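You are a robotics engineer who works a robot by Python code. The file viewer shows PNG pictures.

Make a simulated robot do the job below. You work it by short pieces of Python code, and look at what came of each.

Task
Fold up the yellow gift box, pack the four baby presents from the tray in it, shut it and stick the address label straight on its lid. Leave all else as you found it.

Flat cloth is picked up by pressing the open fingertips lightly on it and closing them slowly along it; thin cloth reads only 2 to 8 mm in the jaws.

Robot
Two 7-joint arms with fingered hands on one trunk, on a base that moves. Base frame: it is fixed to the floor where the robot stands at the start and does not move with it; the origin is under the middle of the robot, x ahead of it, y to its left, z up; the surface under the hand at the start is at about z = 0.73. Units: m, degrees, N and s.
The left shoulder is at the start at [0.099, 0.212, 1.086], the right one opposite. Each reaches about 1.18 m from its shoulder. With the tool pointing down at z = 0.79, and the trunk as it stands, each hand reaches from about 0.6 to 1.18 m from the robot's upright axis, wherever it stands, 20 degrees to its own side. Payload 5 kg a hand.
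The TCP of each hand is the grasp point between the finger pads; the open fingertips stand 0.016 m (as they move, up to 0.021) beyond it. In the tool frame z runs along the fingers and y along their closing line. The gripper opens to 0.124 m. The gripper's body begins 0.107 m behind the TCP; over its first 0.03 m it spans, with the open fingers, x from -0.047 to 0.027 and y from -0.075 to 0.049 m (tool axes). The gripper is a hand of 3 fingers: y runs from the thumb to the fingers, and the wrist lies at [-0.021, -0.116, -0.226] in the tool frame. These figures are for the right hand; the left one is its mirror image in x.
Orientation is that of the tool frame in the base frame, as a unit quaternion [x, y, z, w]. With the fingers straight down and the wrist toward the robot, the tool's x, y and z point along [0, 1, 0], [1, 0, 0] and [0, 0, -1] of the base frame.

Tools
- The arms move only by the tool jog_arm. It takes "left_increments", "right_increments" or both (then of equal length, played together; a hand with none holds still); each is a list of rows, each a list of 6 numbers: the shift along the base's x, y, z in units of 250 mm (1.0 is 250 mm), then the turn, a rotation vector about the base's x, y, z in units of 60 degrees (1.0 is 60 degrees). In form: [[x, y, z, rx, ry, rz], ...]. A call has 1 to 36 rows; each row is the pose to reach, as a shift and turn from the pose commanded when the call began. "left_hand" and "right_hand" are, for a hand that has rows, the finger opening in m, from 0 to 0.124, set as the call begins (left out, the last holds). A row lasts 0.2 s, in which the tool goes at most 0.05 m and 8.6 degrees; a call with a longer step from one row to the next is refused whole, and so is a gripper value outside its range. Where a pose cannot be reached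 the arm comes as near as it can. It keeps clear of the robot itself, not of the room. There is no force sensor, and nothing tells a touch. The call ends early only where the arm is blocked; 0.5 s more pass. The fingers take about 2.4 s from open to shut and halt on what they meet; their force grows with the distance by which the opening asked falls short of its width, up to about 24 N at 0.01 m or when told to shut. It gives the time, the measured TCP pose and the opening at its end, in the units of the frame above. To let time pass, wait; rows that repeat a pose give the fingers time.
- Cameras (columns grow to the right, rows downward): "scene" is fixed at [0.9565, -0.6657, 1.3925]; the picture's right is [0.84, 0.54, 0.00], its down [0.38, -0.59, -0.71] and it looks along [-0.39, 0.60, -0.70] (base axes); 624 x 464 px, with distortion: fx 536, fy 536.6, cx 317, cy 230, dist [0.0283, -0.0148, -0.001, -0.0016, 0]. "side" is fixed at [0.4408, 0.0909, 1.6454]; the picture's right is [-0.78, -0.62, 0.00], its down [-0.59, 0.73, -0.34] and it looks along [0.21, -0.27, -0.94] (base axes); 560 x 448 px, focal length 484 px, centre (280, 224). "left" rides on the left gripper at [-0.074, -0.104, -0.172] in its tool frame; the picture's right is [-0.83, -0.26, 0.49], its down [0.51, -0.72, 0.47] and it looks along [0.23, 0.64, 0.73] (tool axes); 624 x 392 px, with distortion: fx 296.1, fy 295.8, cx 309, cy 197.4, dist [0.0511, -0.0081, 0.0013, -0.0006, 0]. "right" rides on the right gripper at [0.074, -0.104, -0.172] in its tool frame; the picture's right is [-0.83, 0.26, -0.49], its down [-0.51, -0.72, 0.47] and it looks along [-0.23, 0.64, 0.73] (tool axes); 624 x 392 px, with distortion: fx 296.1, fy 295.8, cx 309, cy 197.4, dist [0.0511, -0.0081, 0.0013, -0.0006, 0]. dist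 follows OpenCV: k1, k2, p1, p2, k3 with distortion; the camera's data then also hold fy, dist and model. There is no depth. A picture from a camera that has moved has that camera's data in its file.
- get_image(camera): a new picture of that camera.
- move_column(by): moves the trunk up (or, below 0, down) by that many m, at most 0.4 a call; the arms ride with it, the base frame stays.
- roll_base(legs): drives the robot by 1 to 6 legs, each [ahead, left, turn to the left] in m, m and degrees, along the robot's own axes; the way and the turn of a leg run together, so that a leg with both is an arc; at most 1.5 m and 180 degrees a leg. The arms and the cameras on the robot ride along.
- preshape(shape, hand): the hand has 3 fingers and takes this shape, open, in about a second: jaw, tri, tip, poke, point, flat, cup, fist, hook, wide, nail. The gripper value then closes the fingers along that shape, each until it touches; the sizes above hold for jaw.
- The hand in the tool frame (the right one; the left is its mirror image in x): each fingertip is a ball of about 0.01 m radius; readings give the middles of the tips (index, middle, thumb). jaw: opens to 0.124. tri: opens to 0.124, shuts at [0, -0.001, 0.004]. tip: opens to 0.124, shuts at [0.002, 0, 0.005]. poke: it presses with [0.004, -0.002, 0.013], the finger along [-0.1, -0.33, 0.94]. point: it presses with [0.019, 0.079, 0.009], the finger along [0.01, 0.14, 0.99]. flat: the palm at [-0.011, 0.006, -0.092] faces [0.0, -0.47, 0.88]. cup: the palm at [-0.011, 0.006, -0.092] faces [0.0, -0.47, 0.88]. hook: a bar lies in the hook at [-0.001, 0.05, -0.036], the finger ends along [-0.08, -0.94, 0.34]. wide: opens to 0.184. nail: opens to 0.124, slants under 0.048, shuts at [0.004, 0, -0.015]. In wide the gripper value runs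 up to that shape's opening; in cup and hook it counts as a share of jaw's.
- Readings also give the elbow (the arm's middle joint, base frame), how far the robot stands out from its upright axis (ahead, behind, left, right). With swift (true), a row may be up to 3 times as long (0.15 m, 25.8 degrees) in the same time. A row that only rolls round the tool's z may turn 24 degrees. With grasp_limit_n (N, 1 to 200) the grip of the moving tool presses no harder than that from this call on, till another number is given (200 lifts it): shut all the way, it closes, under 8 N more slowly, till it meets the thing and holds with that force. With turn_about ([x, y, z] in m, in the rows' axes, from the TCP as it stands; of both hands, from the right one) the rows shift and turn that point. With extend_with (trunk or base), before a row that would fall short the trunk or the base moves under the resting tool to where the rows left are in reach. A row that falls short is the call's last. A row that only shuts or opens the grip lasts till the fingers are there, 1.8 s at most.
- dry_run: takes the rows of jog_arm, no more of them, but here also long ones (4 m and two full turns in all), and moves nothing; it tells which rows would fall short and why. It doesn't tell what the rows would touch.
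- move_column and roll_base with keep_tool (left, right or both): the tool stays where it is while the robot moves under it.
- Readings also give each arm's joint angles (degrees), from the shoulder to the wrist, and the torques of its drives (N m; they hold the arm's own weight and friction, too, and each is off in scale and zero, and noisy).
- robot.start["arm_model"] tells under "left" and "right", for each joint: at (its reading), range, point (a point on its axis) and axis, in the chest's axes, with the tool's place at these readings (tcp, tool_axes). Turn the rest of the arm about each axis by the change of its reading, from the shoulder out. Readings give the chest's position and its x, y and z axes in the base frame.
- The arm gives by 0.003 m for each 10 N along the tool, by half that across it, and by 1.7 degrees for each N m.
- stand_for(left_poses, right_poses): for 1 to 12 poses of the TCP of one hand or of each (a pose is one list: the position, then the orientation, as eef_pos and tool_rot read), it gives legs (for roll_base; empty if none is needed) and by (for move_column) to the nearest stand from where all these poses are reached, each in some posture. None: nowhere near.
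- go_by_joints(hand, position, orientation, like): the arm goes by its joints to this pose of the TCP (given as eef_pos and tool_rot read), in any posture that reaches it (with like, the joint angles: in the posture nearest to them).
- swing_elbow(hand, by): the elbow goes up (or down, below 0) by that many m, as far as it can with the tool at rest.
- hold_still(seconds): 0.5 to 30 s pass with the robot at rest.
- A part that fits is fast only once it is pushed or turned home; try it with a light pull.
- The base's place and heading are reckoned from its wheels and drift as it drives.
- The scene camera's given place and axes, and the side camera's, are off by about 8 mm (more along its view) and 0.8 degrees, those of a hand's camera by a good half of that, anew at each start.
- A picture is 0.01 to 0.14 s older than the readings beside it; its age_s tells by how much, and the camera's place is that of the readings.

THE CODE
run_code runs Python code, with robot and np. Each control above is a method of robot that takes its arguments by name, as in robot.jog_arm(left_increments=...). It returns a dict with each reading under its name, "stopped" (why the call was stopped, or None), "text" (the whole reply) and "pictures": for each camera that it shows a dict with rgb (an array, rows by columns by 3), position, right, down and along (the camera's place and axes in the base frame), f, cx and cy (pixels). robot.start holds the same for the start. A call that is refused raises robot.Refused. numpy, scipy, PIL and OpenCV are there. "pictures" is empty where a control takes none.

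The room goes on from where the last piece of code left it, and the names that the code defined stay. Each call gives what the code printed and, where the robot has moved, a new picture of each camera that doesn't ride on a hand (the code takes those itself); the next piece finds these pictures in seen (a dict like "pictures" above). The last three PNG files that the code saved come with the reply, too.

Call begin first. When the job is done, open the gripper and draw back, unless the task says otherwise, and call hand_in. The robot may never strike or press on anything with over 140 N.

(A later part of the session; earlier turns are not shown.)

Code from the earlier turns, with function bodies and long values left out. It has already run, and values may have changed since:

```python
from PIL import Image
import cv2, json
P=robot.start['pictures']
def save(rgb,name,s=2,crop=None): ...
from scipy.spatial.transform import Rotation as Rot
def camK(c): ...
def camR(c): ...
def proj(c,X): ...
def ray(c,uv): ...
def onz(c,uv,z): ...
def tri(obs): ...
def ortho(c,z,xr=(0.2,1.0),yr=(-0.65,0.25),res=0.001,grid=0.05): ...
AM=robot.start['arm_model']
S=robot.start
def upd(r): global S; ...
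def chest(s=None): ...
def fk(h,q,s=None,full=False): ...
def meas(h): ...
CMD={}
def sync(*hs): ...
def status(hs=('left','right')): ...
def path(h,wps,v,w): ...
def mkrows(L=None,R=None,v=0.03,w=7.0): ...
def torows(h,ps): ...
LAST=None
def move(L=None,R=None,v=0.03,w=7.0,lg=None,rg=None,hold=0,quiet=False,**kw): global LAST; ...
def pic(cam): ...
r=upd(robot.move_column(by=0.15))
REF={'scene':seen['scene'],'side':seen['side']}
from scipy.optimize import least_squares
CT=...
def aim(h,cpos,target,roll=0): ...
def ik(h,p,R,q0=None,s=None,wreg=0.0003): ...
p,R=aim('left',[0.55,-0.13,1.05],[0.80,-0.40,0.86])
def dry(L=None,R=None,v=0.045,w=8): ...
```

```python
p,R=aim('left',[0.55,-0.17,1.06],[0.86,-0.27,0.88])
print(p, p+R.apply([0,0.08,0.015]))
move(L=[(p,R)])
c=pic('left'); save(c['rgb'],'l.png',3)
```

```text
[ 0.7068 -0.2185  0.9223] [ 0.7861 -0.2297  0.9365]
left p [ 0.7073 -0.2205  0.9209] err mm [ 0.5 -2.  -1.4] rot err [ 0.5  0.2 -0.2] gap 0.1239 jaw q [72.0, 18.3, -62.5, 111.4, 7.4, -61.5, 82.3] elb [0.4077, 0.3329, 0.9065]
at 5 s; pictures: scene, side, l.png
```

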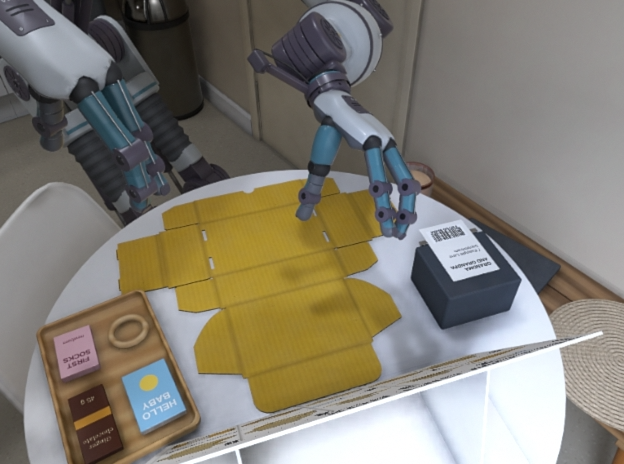

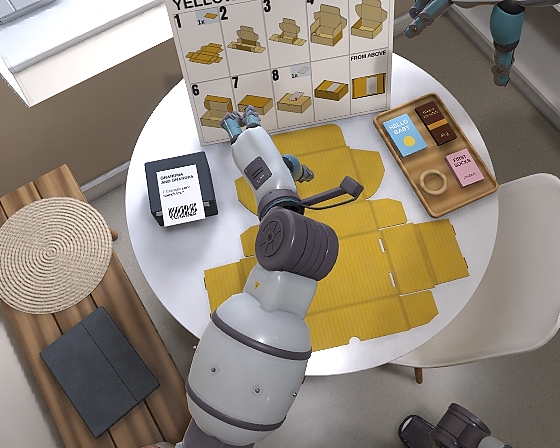

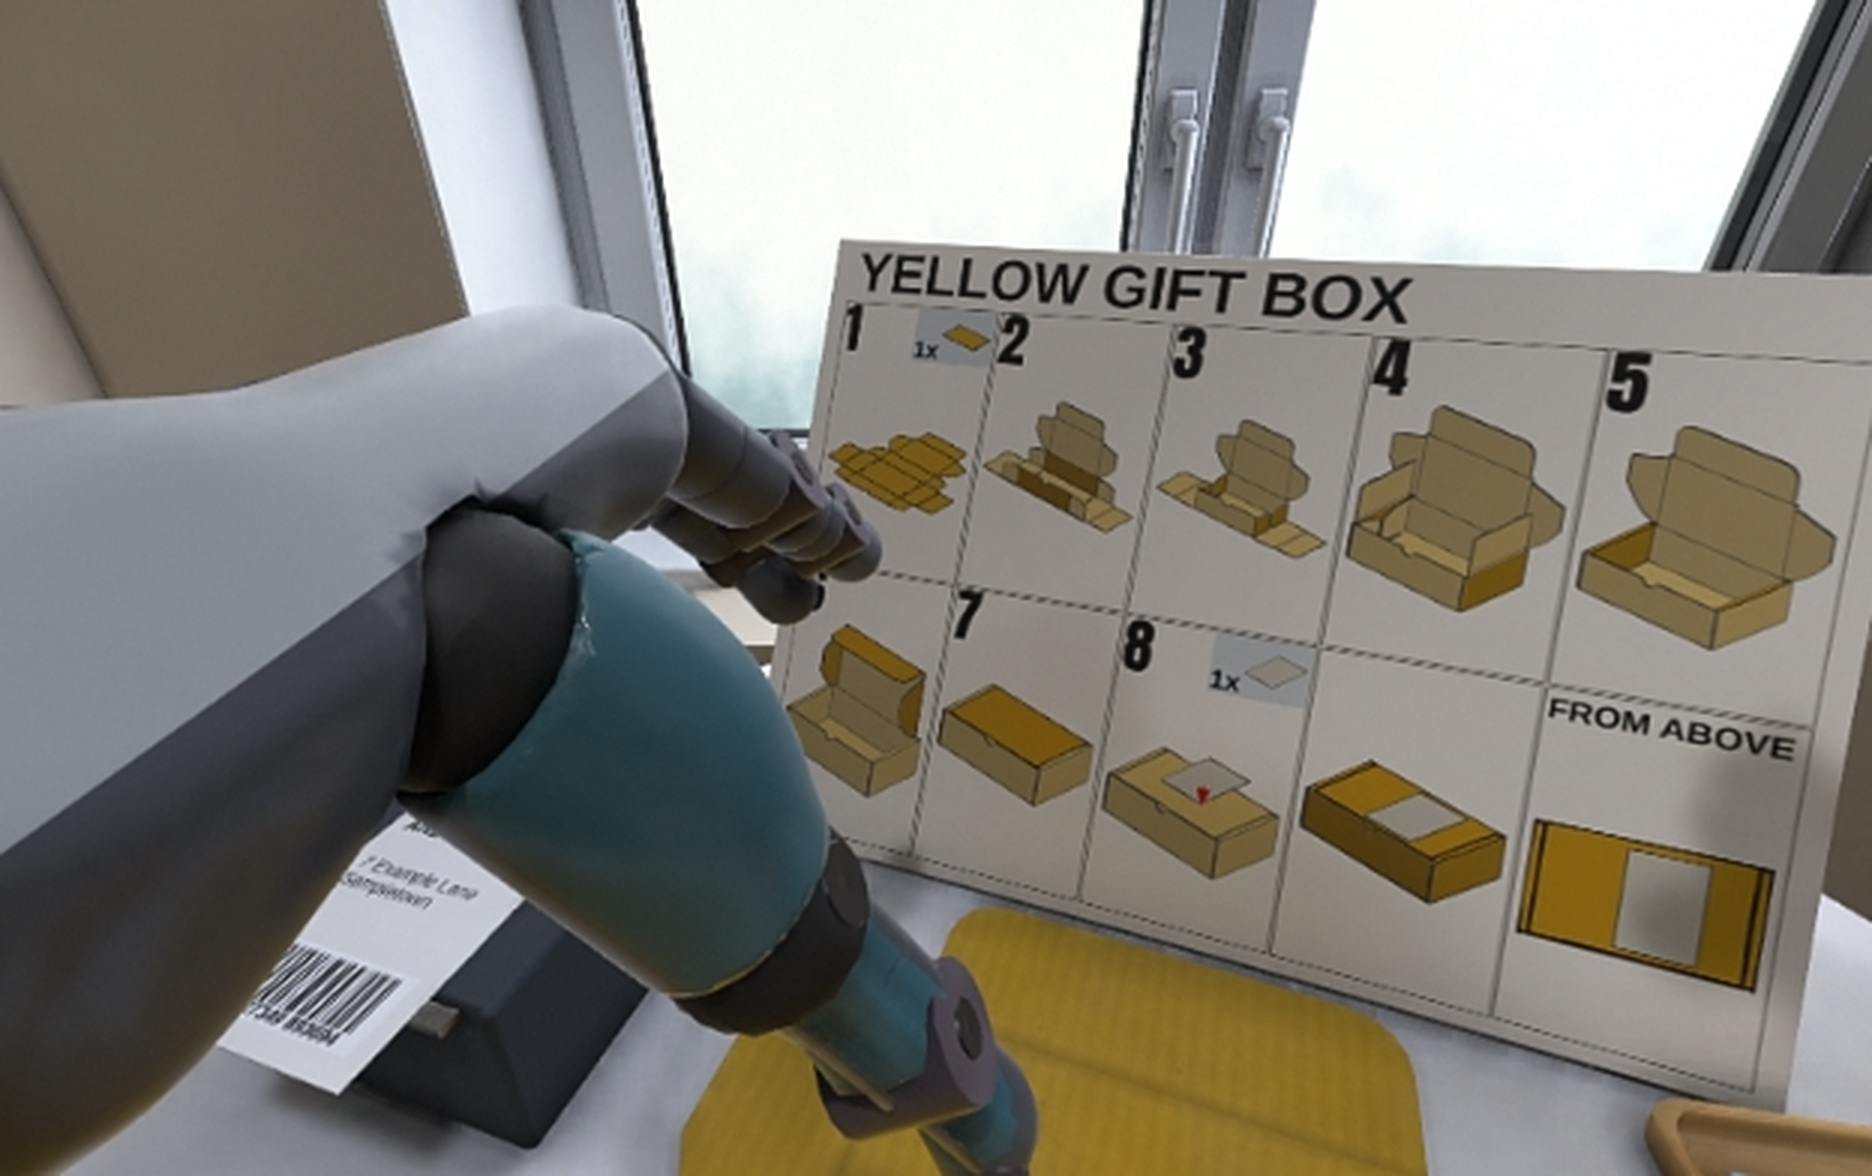

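```python
BOARD=c
src=np.float32([[846,300],[1900,367],[1755,1092],[775,832]])/3
src=np.float32([[1322,648],[1812,728],[1755,1092],[1272,953]])/3
H=cv2.getPerspectiveTransform(src,np.float32([[50,50],[950,50],[950,680],[50,680]]))
Image.fromarray(cv2.warpPerspective(c['rgb'],H,(1000,720),flags=cv2.INTER_CUBIC)).save('b1.png')
save(c['rgb'],'b2.png',5,(260,95,624,310))
```

```text
at 5 s; pictures: b1.png, b2.png
```

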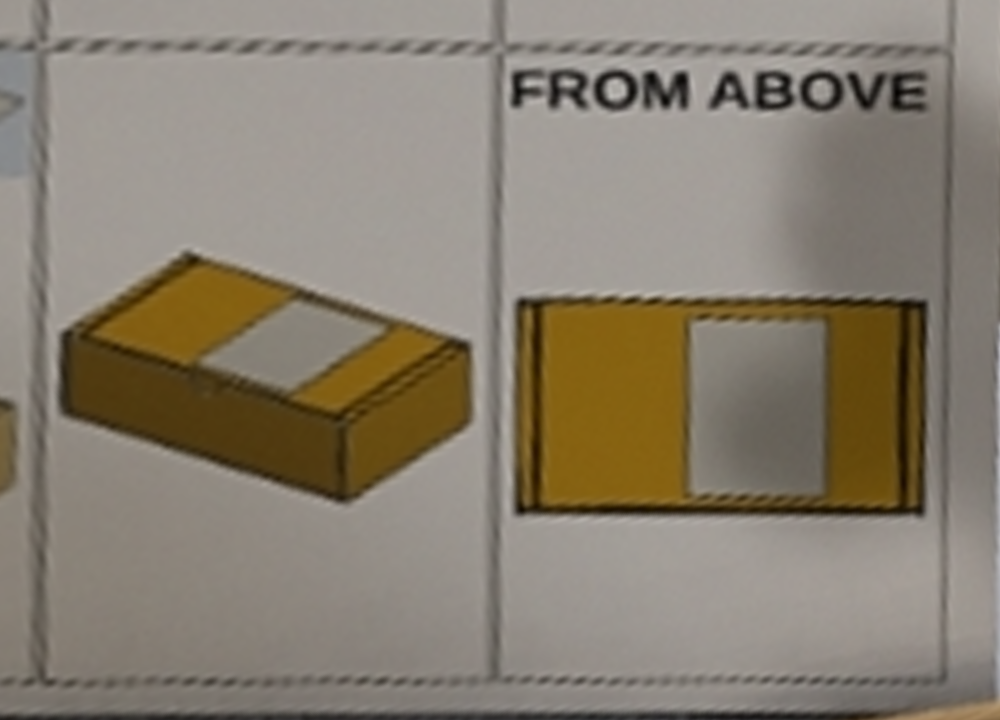

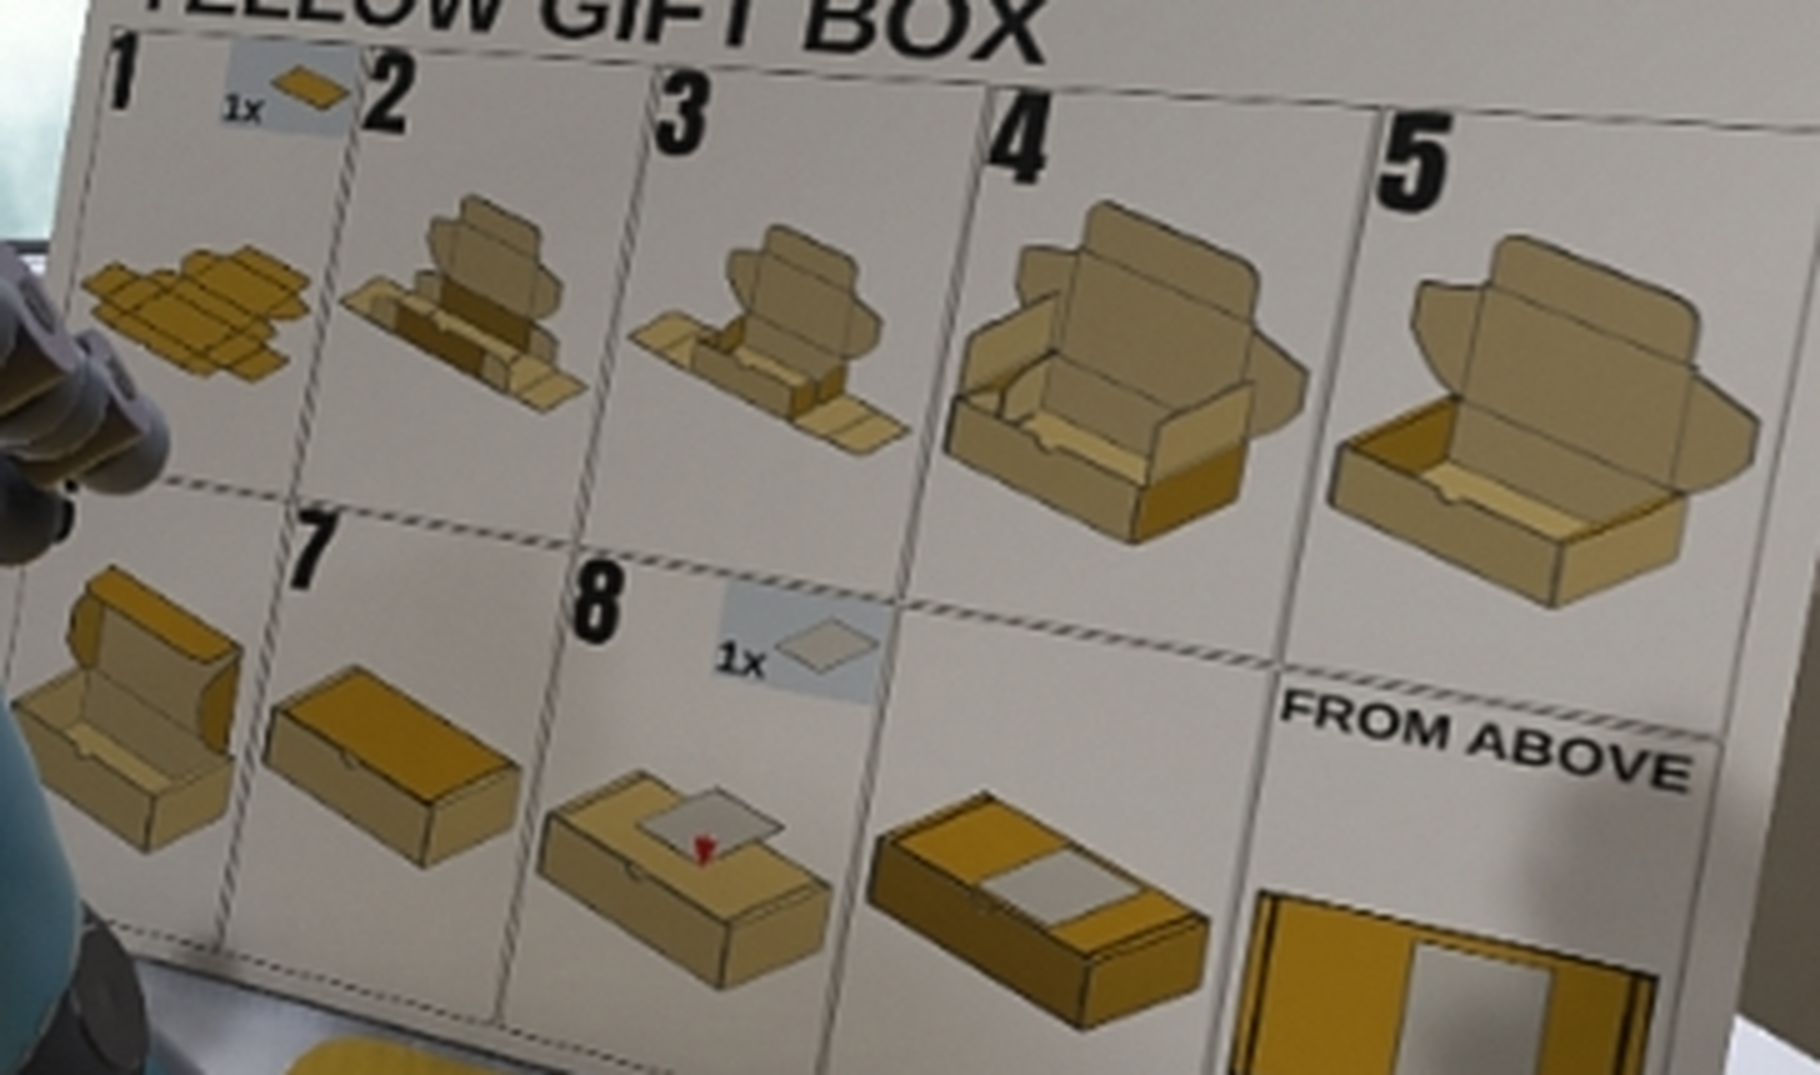

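```python
print(tri([(BOARD,(280,80)),(REF['scene'],(602,333))]))
DOWN=Rot.from_matrix(np.array([[0,1,0],[1,0,0],[0,0,-1.]]))
def Rz(a): return Rot.from_euler('z',a,degrees=True)
move(L=[([0.62,0.0,1.1],DOWN),([0.62,0.15,1.1],Rz(30)*DOWN)])
r=upd(robot.swing_elbow(hand='left',by=0.25)); status()
p,R=aim('left',[0.35,0.35,1.3],[0.0,0.75,0.3])
print(p,R.as_matrix(),ik('left',p,R))
c=pic('left'); save(c['rgb'],'l.png',2)
```

```text
(array([ 1.0226, -0.2859,  0.9924]), [0.007436874744929304, 0.007436874744929373])
left p [0.6185 0.1493 1.1007] err mm [-1.5 -0.7  0.7] rot err [ 0.1 -0.1 -0.2] gap 0.1239 jaw q [129.9, 47.7, -90.0, 129.9, 66.8, -104.7, 107.0] elb [0.4133, 0.5425, 1.3055]
left p [0.6184 0.1481 1.1014] err mm [-1.6 -1.9  1.4] rot err [ 0.3 -0.  -0.3] gap 0.1239 jaw q [169.5, 35.0, -134.8, 129.9, 80.2, -72.2, 116.3] elb [0.3455, 0.4625, 1.5349]
right p [ 0.5428 -0.4317  1.0785] err mm [-0.1 -1.2  0.6] rot err [ 0.1 -0.1  0.2] gap 0.1239 jaw q [45.8, 114.7, -20.6, 133.0, 79.4, -44.3, 47.2] elb [0.0456, -0.6512, 1.4191]
[0.3075 0.3956 1.0951] [[-0.4006 -0.8155  0.4178]
 [-0.8026  0.5322  0.2693]
 [-0.4419 -0.2275 -0.8677]] (array([ 46.2967, 146.    , -20.8002, 143.    , 120.5109, -74.9621, 171.    ]), np.float64(0.08164011772122921), np.float64(21.098096818575044))
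at 11 s; pictures: scene, side, l.png
```

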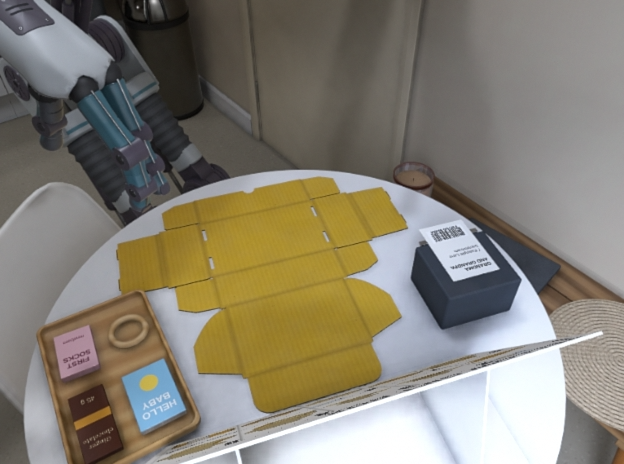

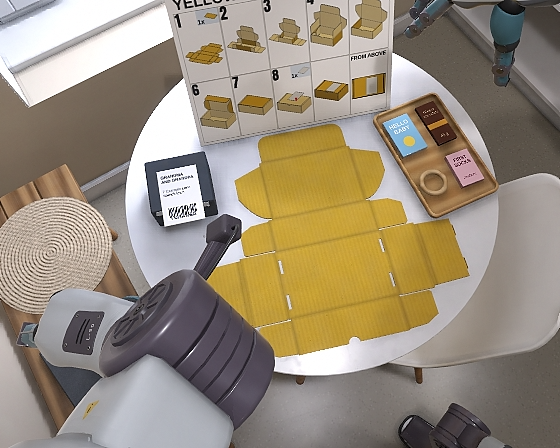

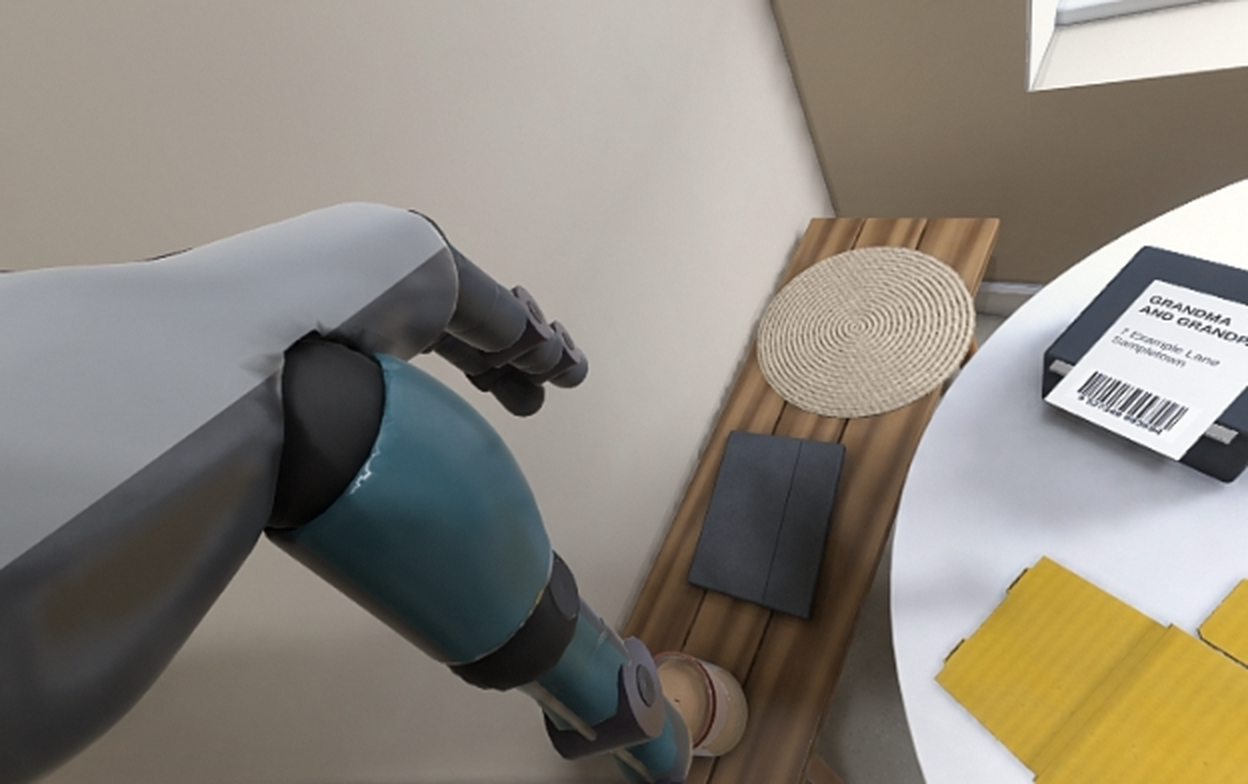

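```python
X,e=tri([(c,(500,109)),(REF['side'],(67,163))]);print(X,e)
X2,e=tri([(c,(422.5,222)),(REF['side'],(101,306))]);print(X2,e)
for uv in [(406,109),(311,315),(356,214)]: print(onz(c,uv,X[2]))
for uv in [(435,178),(500,218),(560,262)]: print('scene',onz(REF['scene'],uv,X[2]))
for uv in [(0,345),(30,395),(60,440)]: print('side',onz(REF['side'],uv,X[2]))
save(REF['scene']['rgb'],'s.png',4,(0,0,450,260))
```

```text
[ 1.1725 -0.0021  0.6037] [0.007371487887590635, 0.007371487887590486]
[0.8709 0.181  0.5952] [0.0048144772929326115, 0.004814477292932427]
[[1.2448 0.2314 0.6037]]
[[0.6347 0.4341 0.6037]]
[[0.9028 0.3485 0.6037]]
scene [[0.6609 0.3049 0.6037]]
scene [[0.8337 0.254  0.6037]]
scene [[0.9755 0.1942 0.6037]]
side [[0.9691 0.372  0.6037]]
side [[0.8444 0.3991 0.6037]]
side [[0.7344 0.4183 0.6037]]
at 11 s; pictures: s.png
```

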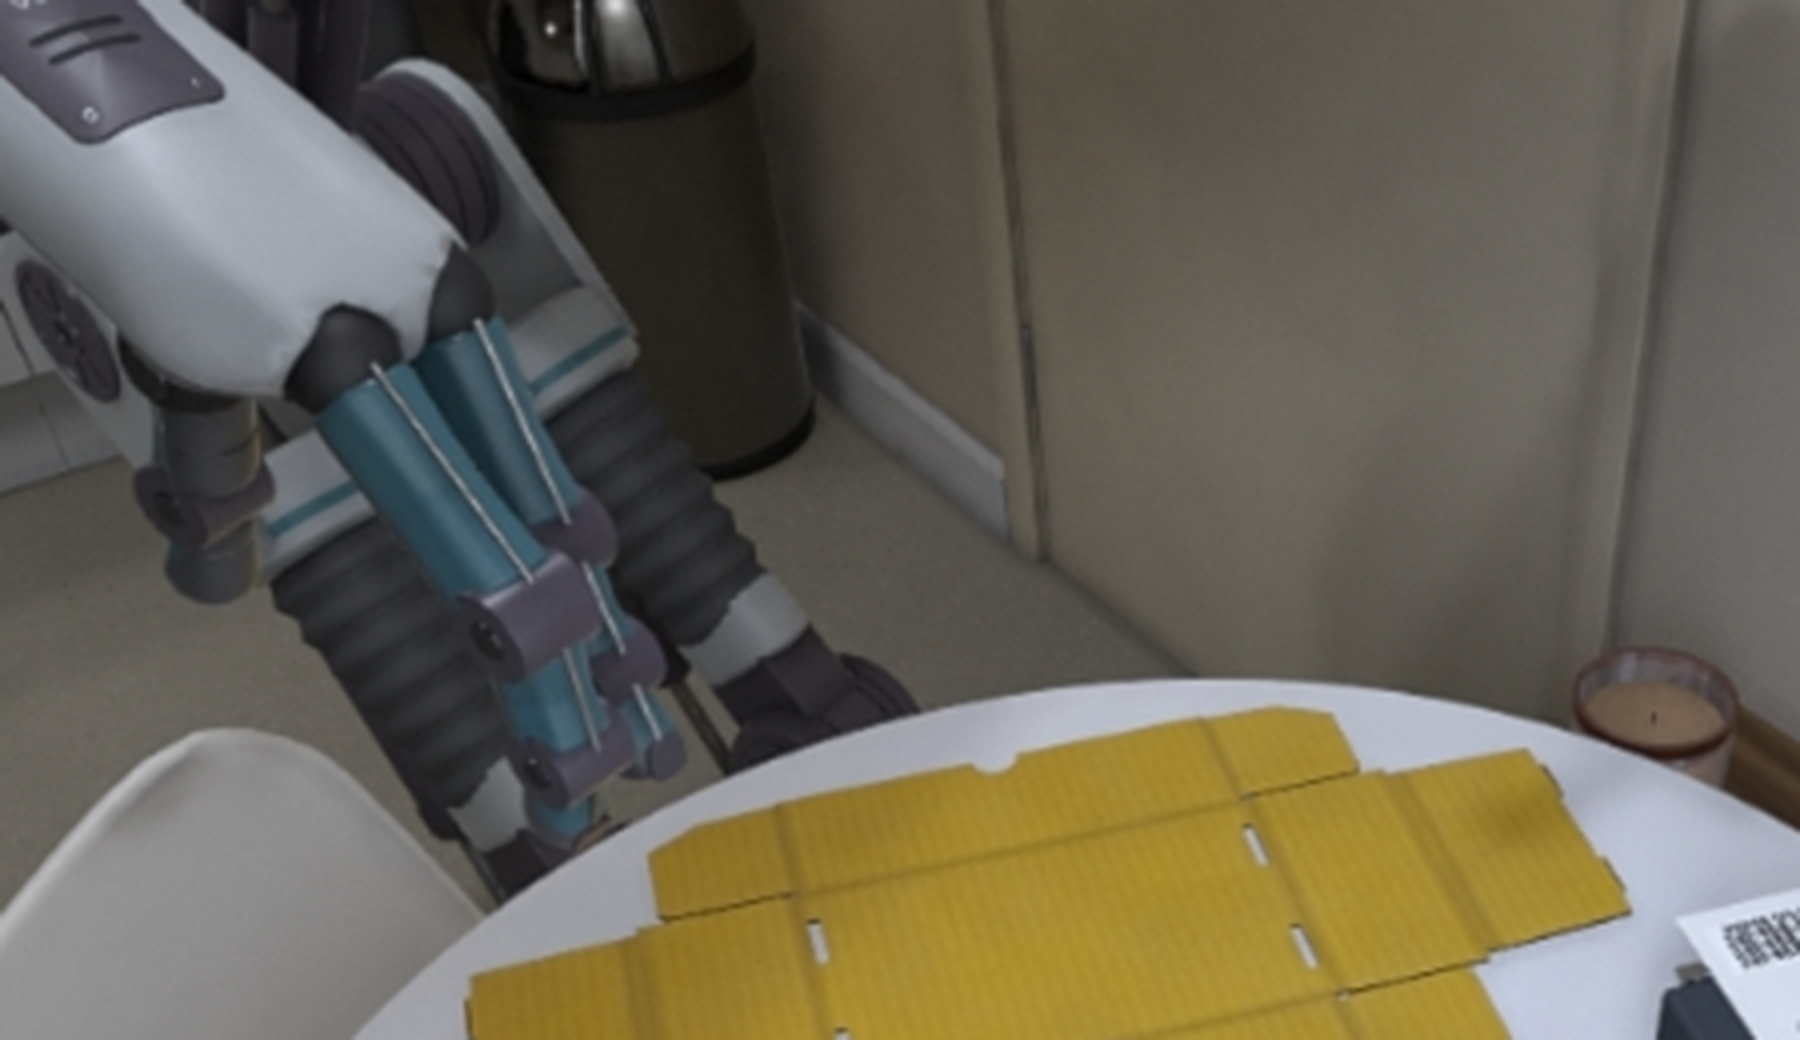

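```python
WALLN=np.array([0.316,0.949,0])
r=upd(robot.roll_base(legs=[[-0.22,0,0],[0,0,-33],[-0.082,0.126,0]])); print(r['text']); sync()
```

```text
time: 16.3
left_eef_pos: [0.3707, -0.0642, 1.1013]
left_tool_rot: [0.729, 0.685, 0.0, 0.0]
left_finger_gap: 0.1239
left_shape: jaw
left_fingertips: [[-0.0087, 0.0709, 0.0043], [0.0158, 0.0724, 0.0045], [-0.0001, -0.0722, 0.0021]]
left_joint angles: [169.4, 35.3, -134.7, 129.9, 80.1, -72.1, 116.2]
left_joint torques: [29.16, -5.32, 16.06, -7.94, -0.71, 0.12, -0.08]
left_elbow: [0.3174, 0.352, 1.5334]
right_eef_pos: [-0.0127, -0.507, 1.0781]
right_tool_rot: [0.881, 0.474, 0.001, 0.002]
right_finger_gap: 0.1239
right_shape: jaw
right_fingertips: [[0.0092, 0.0719, 0.0034], [-0.0161, 0.0713, 0.0048], [-0.0004, -0.0717, 0.0023]]
right_joint angles: [45.8, 114.7, -20.6, 133.0, 79.4, -44.3, 47.2]
right_joint torques: [11.72, 28.24, 15.39, -6.94, -0.58, 0.79, 0.33]
right_elbow: [-0.5454, -0.4186, 1.418]
trunk travel left (down, up): [-0.425, 0.139]
robot x, y, heading: [-0.2273, 0.152, -33.3]
stands out: [0.7, 0.262, 0.561, 0.746]
chest position: [-0.1807, 0.1205, 1.2393]
chest axes: [[0.7378, -0.4865, -0.4679], [0.5505, 0.8348, 0.0], [0.3906, -0.2576, 0.8838]]
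at 16 s; pictures: scene, side
```

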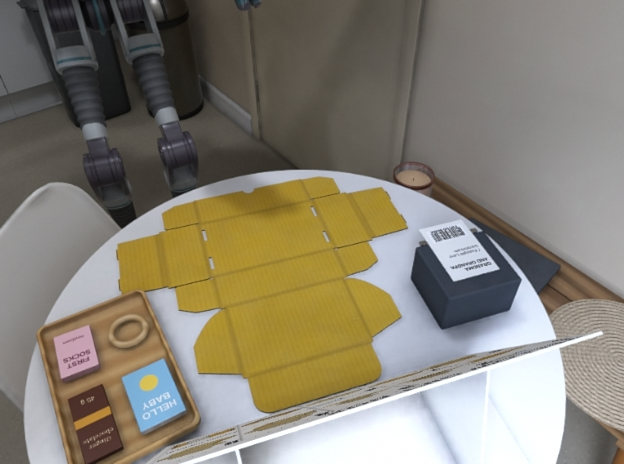

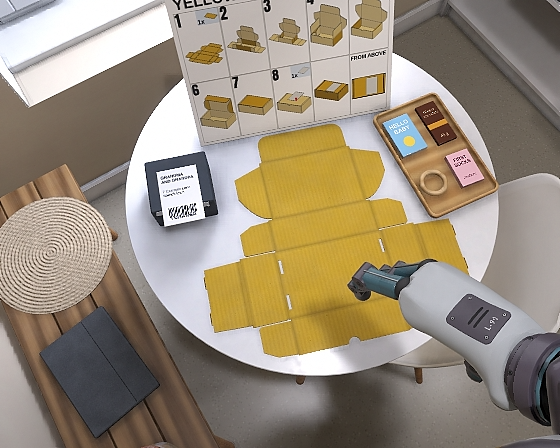

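```python
TH=-39.0; O=np.array([0.505,-0.16,0.73])
RW=Rz(TH-90)   # columns: u (right), v (away), up
def W(u,v=None,h=None):
    a=np.array(u if v is None else [u,v,h],float); return O+RW.apply(a)
def toW(p): return RW.inv().apply(np.array(p)-O)
DW=Rot.from_matrix(np.array([[-1,0,0],[0,1,0],[0,0,-1.]]).T)  # tool down, fingers away, in W axes
def Rx(a): return Rot.from_euler('x',a,degrees=True)
def Ry(a): return Rot.from_euler('y',a,degrees=True)
def TO(yaw=0,pitch=0,roll=0):
    # pitch>0 swings the tool z forward (toward the fingers' side); roll>0 swings tool z toward the left of the hand heading
    return RW*Rz(yaw)*Rx(pitch)*Ry(roll)*DW
print(TO().as_matrix(), (Rz(TH)*DOWN).as_matrix())
def postures(h,p,R,n=40,s=None):
    rg=np.array(AM[h]['range']);out=[]
    rs=np.random.RandomState(0)
    for i in range(n):
        q0=rg[:,0]+(rg[:,1]-rg[:,0])*rs.uniform(0.15,0.85,7)
        q,e,a=ik(h,p,R,q0,s)
        if e<0.001 and a<0.5:
            el=fk(h,q,s,True)[2][3]
            out.append((min(np.min(q-rg[:,0]),np.min(rg[:,1]-q)),q,el))
    out.sort(key=lambda x:-x[0]); return out
for h,u,y in(('left',-0.08,0),('left',-0.08,-60),('right',0.08,0),('right',0.08,60)):
    print(h,y)
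    for m,q,el in postures(h,W(u,-0.06,0.03),TO(y))[:6]: print('  ',round(m),np.round(q),toW(el).round(2),round(el@WALLN,2))
print(toW(fk('left',S['left_joint angles'],full=True)[2][1]),toW(fk('right',S['right_joint angles'],full=True)[2][1]))
```

```text
[[ 0.6293  0.7771  0.    ]
 [ 0.7771 -0.6293  0.    ]
 [ 0.      0.     -1.    ]] [[ 0.6293  0.7771  0.    ]
 [ 0.7771 -0.6293  0.    ]
 [ 0.      0.     -1.    ]]
left 0
   36 [ 78.  54. -70. 108.  35. -60.  55.] [-0.39 -0.51  0.31] 0.55
   36 [ 70.  52. -59. 108.  34. -63.  49.] [-0.38 -0.52  0.28] 0.54
   36 [ 64.  49. -51. 108.  33. -66.  45.] [-0.36 -0.53  0.24] 0.54
   36 [ 64.  49. -50. 108.  33. -66.  44.] [-0.36 -0.53  0.24] 0.53
   36 [ 77.  54. -68. 108.  35. -61.  54.] [-0.39 -0.51  0.31] 0.55
   36 [ 60.  47. -44. 108.  31. -68.  41.] [-0.35 -0.54  0.22] 0.52
left -60
   51 [ 94.  55. -86.  93.  98. -44. -39.] [-0.4  -0.47  0.38] 0.54
   51 [ 66.  47. -44.  93.  80. -64. -39.] [-0.35 -0.51  0.24] 0.52
   48 [ 64.  45. -40.  93.  78. -67. -40.] [-0.34 -0.52  0.23] 0.51
   41 [ 58.  39. -29.  93.  72. -74. -42.] [-0.31 -0.52  0.19] 0.48
   38 [ 57.  37. -25.  93.  70. -77. -43.] [-0.29 -0.52  0.17] 0.47
   37 [ 56.  36. -24.  93.  69. -78. -43.] [-0.29 -0.52  0.17] 0.46
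right 0
   31 [ 91.  23. -88. 101.  27. -84.  87.] [ 0.54 -0.25  0.3 ] -0.41
   31 [ 90.  23. -86. 101.  26. -84.  86.] [ 0.54 -0.26  0.29] -0.4
   26 [ 78.  21. -72. 101.  18. -89.  75.] [ 0.52 -0.3   0.21] -0.38
   26 [ 77.  21. -71. 101.  17. -89.  75.] [ 0.52 -0.3   0.21] -0.38
   24 [ 69.  17. -61. 101.  11. -91.  66.] [ 0.5  -0.34  0.16] -0.34
   23 [ 68.  17. -59. 101.  10. -92.  64.] [ 0.5  -0.35  0.16] -0.34
right 60
   47 [ 91.  31. -84.  97.  57. -49.  16.] [ 0.6  -0.27  0.31] -0.46
   47 [ 85.  30. -76.  97.  55. -54.  11.] [ 0.59 -0.29  0.27] -0.45
   47 [ 99.  31. -95.  97.  59. -43.  21.] [ 0.6  -0.25  0.36] -0.46
   47 [ 73.  25. -59.  97.  49. -64.   2.] [ 0.57 -0.33  0.2 ] -0.41
   47 [ 75.  26. -62.  97.  50. -62.   4.] [ 0.57 -0.32  0.21] -0.42
   47 [ 87.  30. -79.  97.  56. -52.  13.] [ 0.6  -0.28  0.29] -0.45
[ 0.0011 -0.7125  0.4999] [ 0.4225 -0.6712  0.4999]
at 16 s; pictures: none, as the robot has not moved
```

```python
def jcheck(h,q1):
    q0=np.array(S[h+'_joint angles']);mx=-9;zs=[]
    for t in np.linspace(0,1,21):
        p,R,pts,_=fk(h,q0+(q1-q0)*t,full=True); mx=max(mx,pts[3]@WALLN); zs.append(toW(p))
    zs=np.array(zs); print(h,'max elbow·n',round(mx,3),'tcp min',zs.min(0),'max',zs.max(0))
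qL,e,a=ik('left',W(-0.14,-0.13,0.27),TO(-30),[100,45,-90,115,70,-65,30]);print(qL,e,a);jcheck('left',qL)
qR,e,a=ik('right',W(0.17,-0.13,0.27),TO(30),[100,35,-90,115,60,-65,60]);print(qR,e,a);jcheck('right',qR)
```

```text
[107.83    73.4003 -78.947  117.6059  82.0982 -55.9977  10.0058] 6.214138457003427e-06 0.0017664478222360165
left max elbow·n 0.647 tcp min [-0.14   -0.1662  0.27  ] max [ 0.0502 -0.13    0.3704]
[112.3329  43.1055 -84.3663 125.7287  55.826  -74.6273  61.2824] 2.5924417033444817e-06 0.000498044753049709
right max elbow·n -0.539 tcp min [ 0.17   -0.1824  0.2479] max [ 0.5956 -0.1211  0.3495]
at 16 s; pictures: none, as the robot has not moved
```

```python
def goj(h,p,R,like):
    r=upd(robot.go_by_joints(hand=h,position=[float(x) for x in p],orientation=[float(x) for x in R.as_quat()],like=[float(x) for x in like]))
    if r['stopped']: print('STOPPED',r['stopped'])
    sync(h); status([h])
for q0 in ([140,55,-115,118,80,-55,50],[150,55,-130,118,90,-45,50],[165,50,-140,118,100,-45,50]):
    qL,e,a=ik('left',W(-0.14,-0.13,0.27),TO(-30),q0);print(qL,e,a);jcheck('left',qL)
goj('right',W(0.2,-0.13,0.27),TO(30),qR)
```

```text
[ 139.0834   72.2204 -115.2211  117.6044   86.5379  -46.1679   11.2641] 8.13366896633218e-06 0.002897592166541936
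left max elbow·n 0.644 tcp min [-0.14   -0.1643  0.27  ] max [ 0.0123 -0.13    0.3704]
[ 151.9155   69.4726 -130.8049  117.6037   89.1701  -40.7917   11.5567] 7.92589209941278e-06 0.0027114255460592355
left max elbow·n 0.636 tcp min [-0.14   -0.1642  0.27  ] max [ 0.0106 -0.13    0.3704]
[ 161.8226   65.3332 -143.8271  117.6033   92.466   -34.7701   11.4169] 7.67976921608527e-06 0.0027669341972495513
left max elbow·n 0.623 tcp min [-0.14   -0.1645  0.27  ] max [ 0.0106 -0.13    0.3704]
right p [ 0.2788 -0.2352  0.9992] err mm [0. 0. 0.] rot err [0. 0. 0.] gap 0.1239 jaw q [108.8, 46.8, -80.5, 127.0, 56.1, -75.0, 57.8] elb [-0.1679, -0.528, 1.1815]
at 21 s; pictures: scene, side
```

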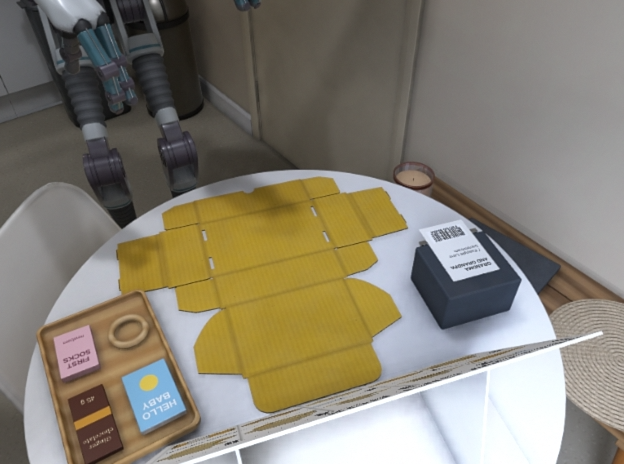

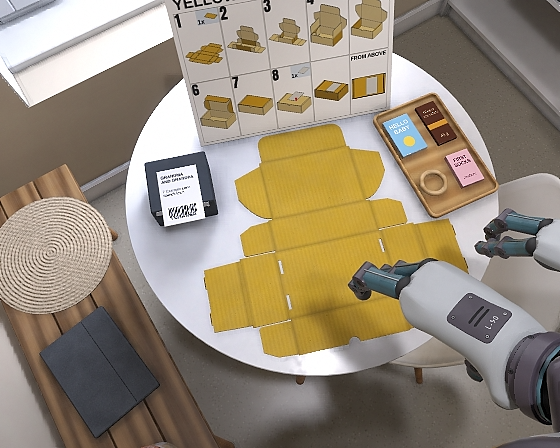

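```python
r=upd(robot.roll_base(legs=[[0,-0.065,0],[0,0,7]])); sync(); print(S['robot x, y, heading'],S['stands out'])
for q0 in ([140,55,-115,118,80,-55,50],[100,55,-90,118,80,-55,30]):
    qL,e,a=ik('left',W(-0.14,-0.08,0.22),TO(-30),q0);print(qL,e,a);jcheck('left',qL)
```

```text
[-0.2622, 0.097, -26.6] [0.733, 0.262, 0.56, 0.618]
[ 128.5941   61.0392 -110.8505  102.7174   94.4774  -40.7751   -3.0197] 1.3179022215862324e-05 0.005058677765002166
left max elbow·n 0.57 tcp min [-0.14   -0.1879  0.22  ] max [ 0.0155 -0.08    0.3711]
[106.859   62.2699 -82.5641 102.7175  86.2873 -51.9005  -2.9231] 7.308210731403689e-06 0.002428880153160362
left max elbow·n 0.576 tcp min [-0.14   -0.1879  0.22  ] max [ 0.0457 -0.08    0.3711]
at 23 s; pictures: scene, side
```

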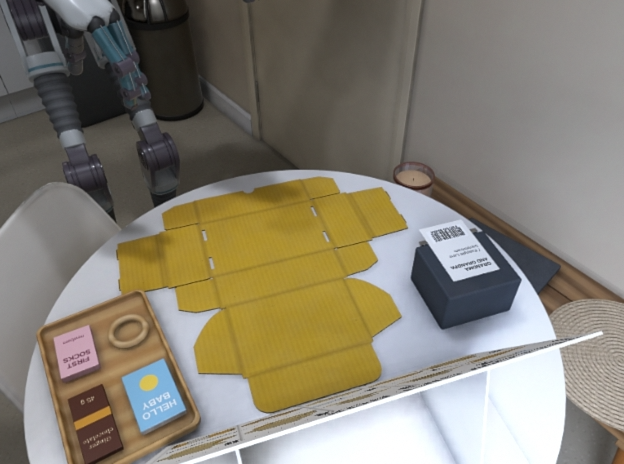

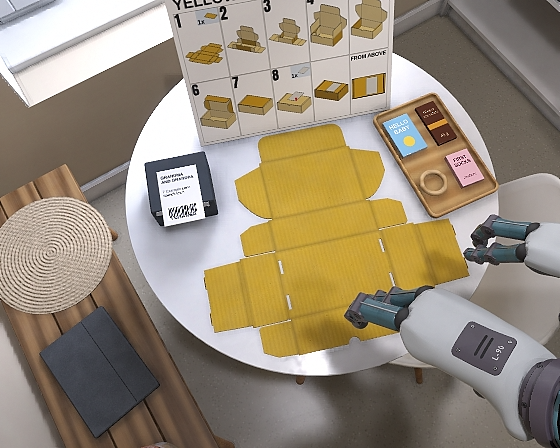

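```python
goj('left',W(-0.14,-0.08,0.22),TO(-30),qL)
move(R=[(W(0.2,-0.08,0.22),TO(30))])
VIEWS=[]
def snap(h,keep=True):
    r=robot.get_image(camera=h); c=r['pictures'][h]
    if h in('left','right'):
        c['hand']=h; c['tool']=(np.array(r.get(h+'_eef_pos',S[h+'_eef_pos'])),Rot.from_quat(r.get(h+'_tool_rot',S[h+'_tool_rot'])))
    if keep: VIEWS.append(c)
    return c
cl=snap('left');cr=snap('right'); save(cl['rgb'],'l.png');save(cr['rgb'],'r.png')
print(robot.get_image(camera='left').keys())
```

```text
left p [ 0.5298 -0.      0.949 ] err mm [0. 0. 0.] rot err [0. 0. 0.] gap 0.1239 jaw q [104.0, 62.0, -78.7, 102.6, 85.5, -53.7, -3.1] elb [0.3012, 0.502, 1.1731]
right p [ 0.3185 -0.2635  0.952 ] err mm [1.5 1.6 2. ] rot err [ 0.   0.2 -0.2] gap 0.124 jaw q [105.2, 46.1, -82.5, 121.0, 50.2, -73.4, 60.5] elb [-0.1241, -0.5689, 1.1586]
dict_keys(['stopped', 'text', 'taken', 'pictures'])
at 29 s; pictures: scene, side, l.png, r.png
```

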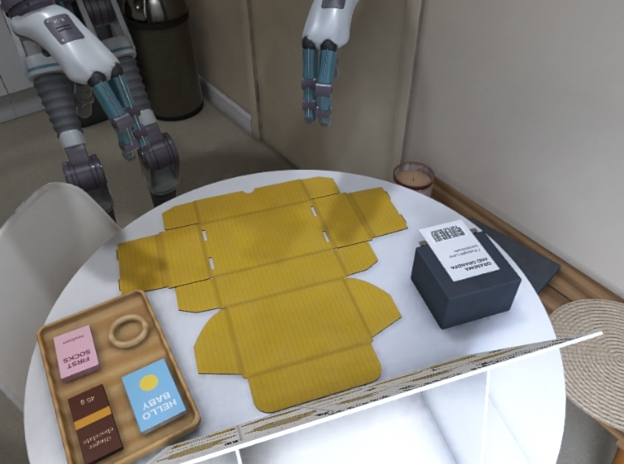

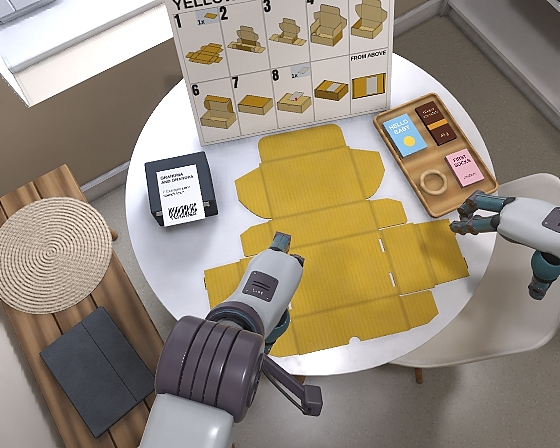

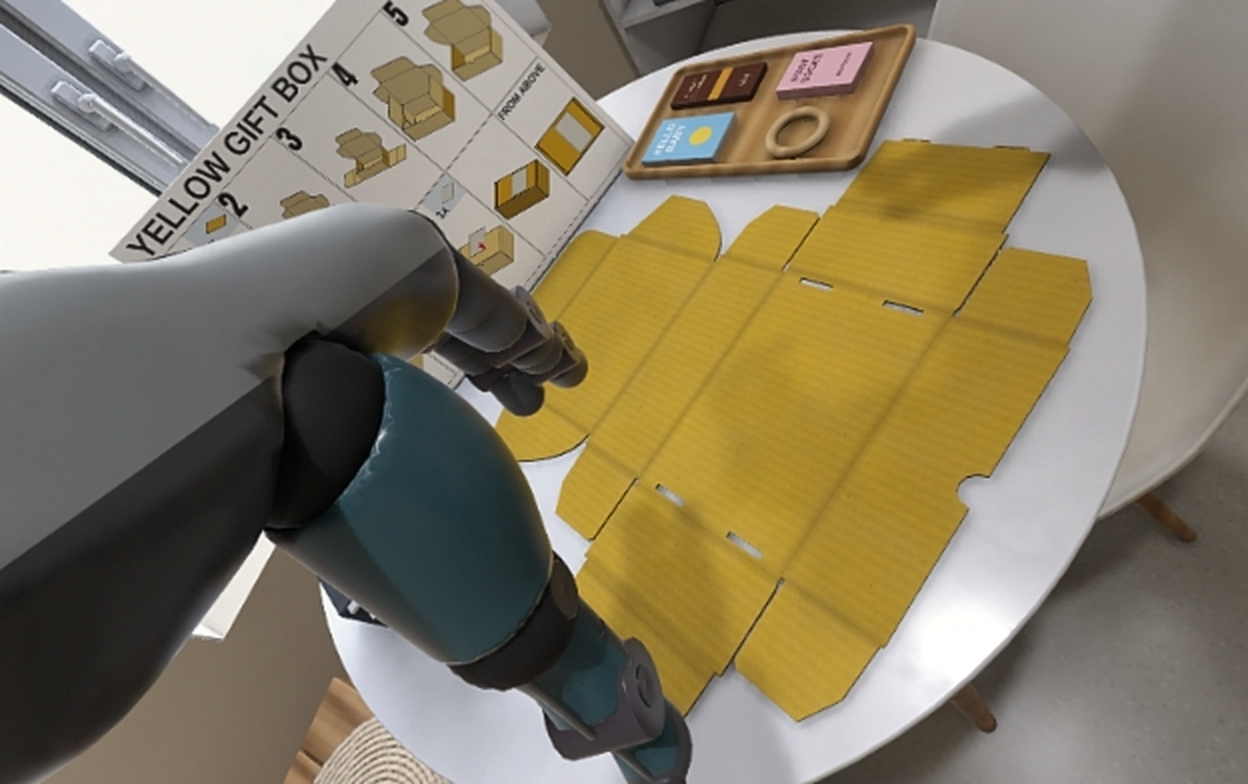

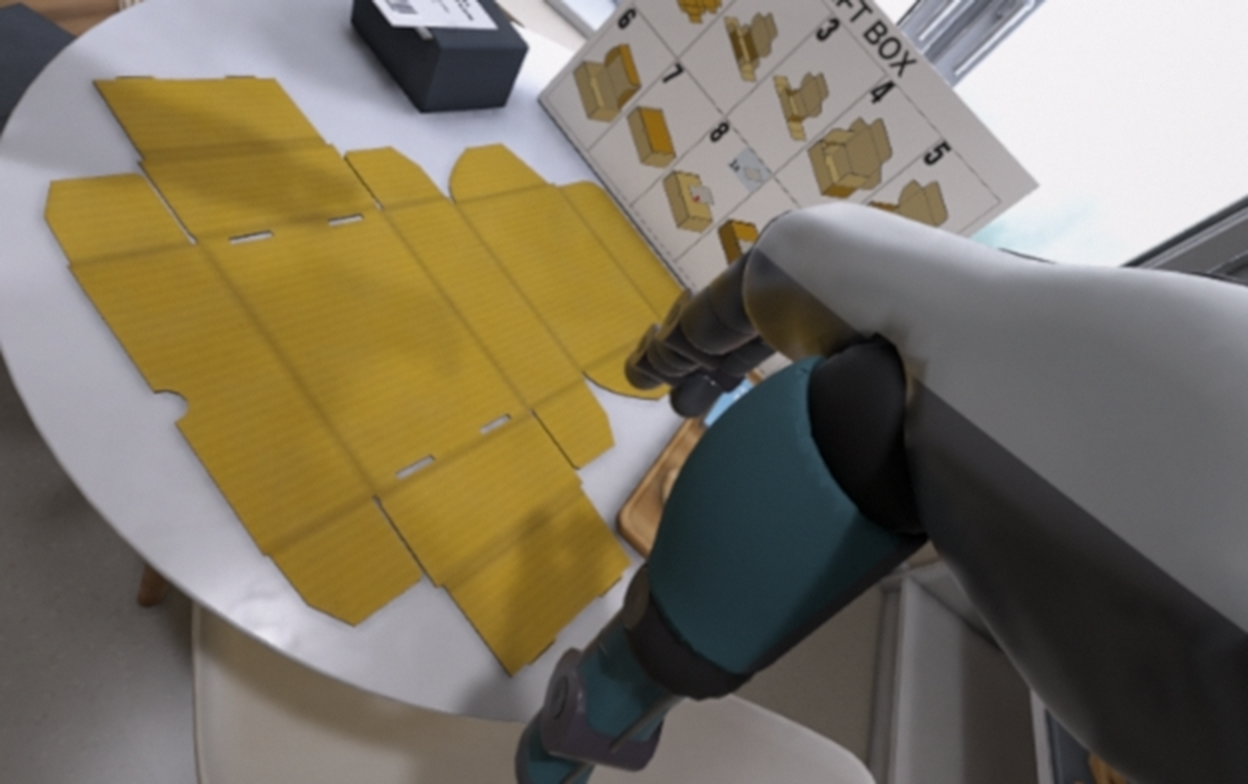

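```python
def montage(cs,name,s=1.5,cols=2):
    ims=[Image.fromarray(c['rgb'] if isinstance(c,dict) else c) for c in cs]
    ims=[i.resize((int(i.width*s),int(i.height*s)),Image.LANCZOS) for i in ims]
    w=max(i.width for i in ims);h=max(i.height for i in ims);rows=(len(ims)+cols-1)//cols
    M=Image.new('RGB',(w*cols,h*rows))
    for k,i in enumerate(ims): M.paste(i,((k%cols)*w,(k//cols)*h))
    M.save(name)
def en(): return round(float(np.array(S['left_elbow'])@WALLN),3)
for (pl,Rl,pr,Rr) in [(W(-0.14,0.03,0.12),TO(-45),W(0.16,0.03,0.12),TO(45)),
                      (W(-0.13,0.10,0.20),TO(-85,-10),W(0.15,0.10,0.20),TO(85,-10)),
                      (W(-0.15,0.08,0.17),TO(0,-15,-10),W(0.17,0.08,0.17),TO(0,-15,10))]:
    ok=move(L=[(pl,Rl)],R=[(pr,Rr)],hold=2); print(en())
    if not ok: break
    snap('left');snap('right')
montage(VIEWS[2:],'m.png',1.3)
```

```text
left p [ 0.6168 -0.0713  0.8512] err mm [ 0.4 -1.2  1.2] rot err [-0.   0.1 -0.4] gap 0.1239 jaw q [98.1, 45.5, -76.5, 74.6, 98.6, -54.5, -37.4] elb [0.3434, 0.3843, 1.1193]
right p [ 0.4302 -0.3014  0.8494] err mm [ 2.6  1.8 -0.6] rot err [ 0.1  0.2 -0.1] gap 0.124 jaw q [100.9, 38.6, -85.8, 97.0, 56.9, -53.0, 33.3] elb [-0.0747, -0.5387, 1.1184]
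0.473
left p [ 0.6666 -0.1231  0.9304] err mm [ 2.1 -1.2  0.4] rot err [-0.4 -0.  -0.2] gap 0.1239 jaw q [109.9, 23.0, -76.7, 38.1, 104.6, -87.2, -84.1] elb [0.3666, 0.1889, 1.1761]
right p [ 0.49   -0.338   0.9291] err mm [ 1.7  1.5 -0.9] rot err [ 0.2 -0.2 -0.2] gap 0.124 jaw q [109.1, 26.9, -81.9, 68.9, 95.8, -67.9, -33.7] elb [0.0137, -0.4865, 1.1681]
0.295
left p [ 0.663  -0.0946  0.9002] err mm [ 1.4 -0.8  0.2] rot err [ 0.  -0.1 -0.1] gap 0.1239 jaw q [109.6, 38.7, -86.8, 66.0, 87.3, -62.0, 18.7] elb [0.3675, 0.3201, 1.1781]
right p [ 0.4614 -0.3415  0.9   ] err mm [1.2 1.  0. ] rot err [ 0.1  0.1 -0.2] gap 0.124 jaw q [110.3, 33.6, -89.8, 86.9, 66.1, -69.8, 74.4] elb [-0.0271, -0.5217, 1.1767]
0.42
at 36 s; pictures: scene, side, m.png
```

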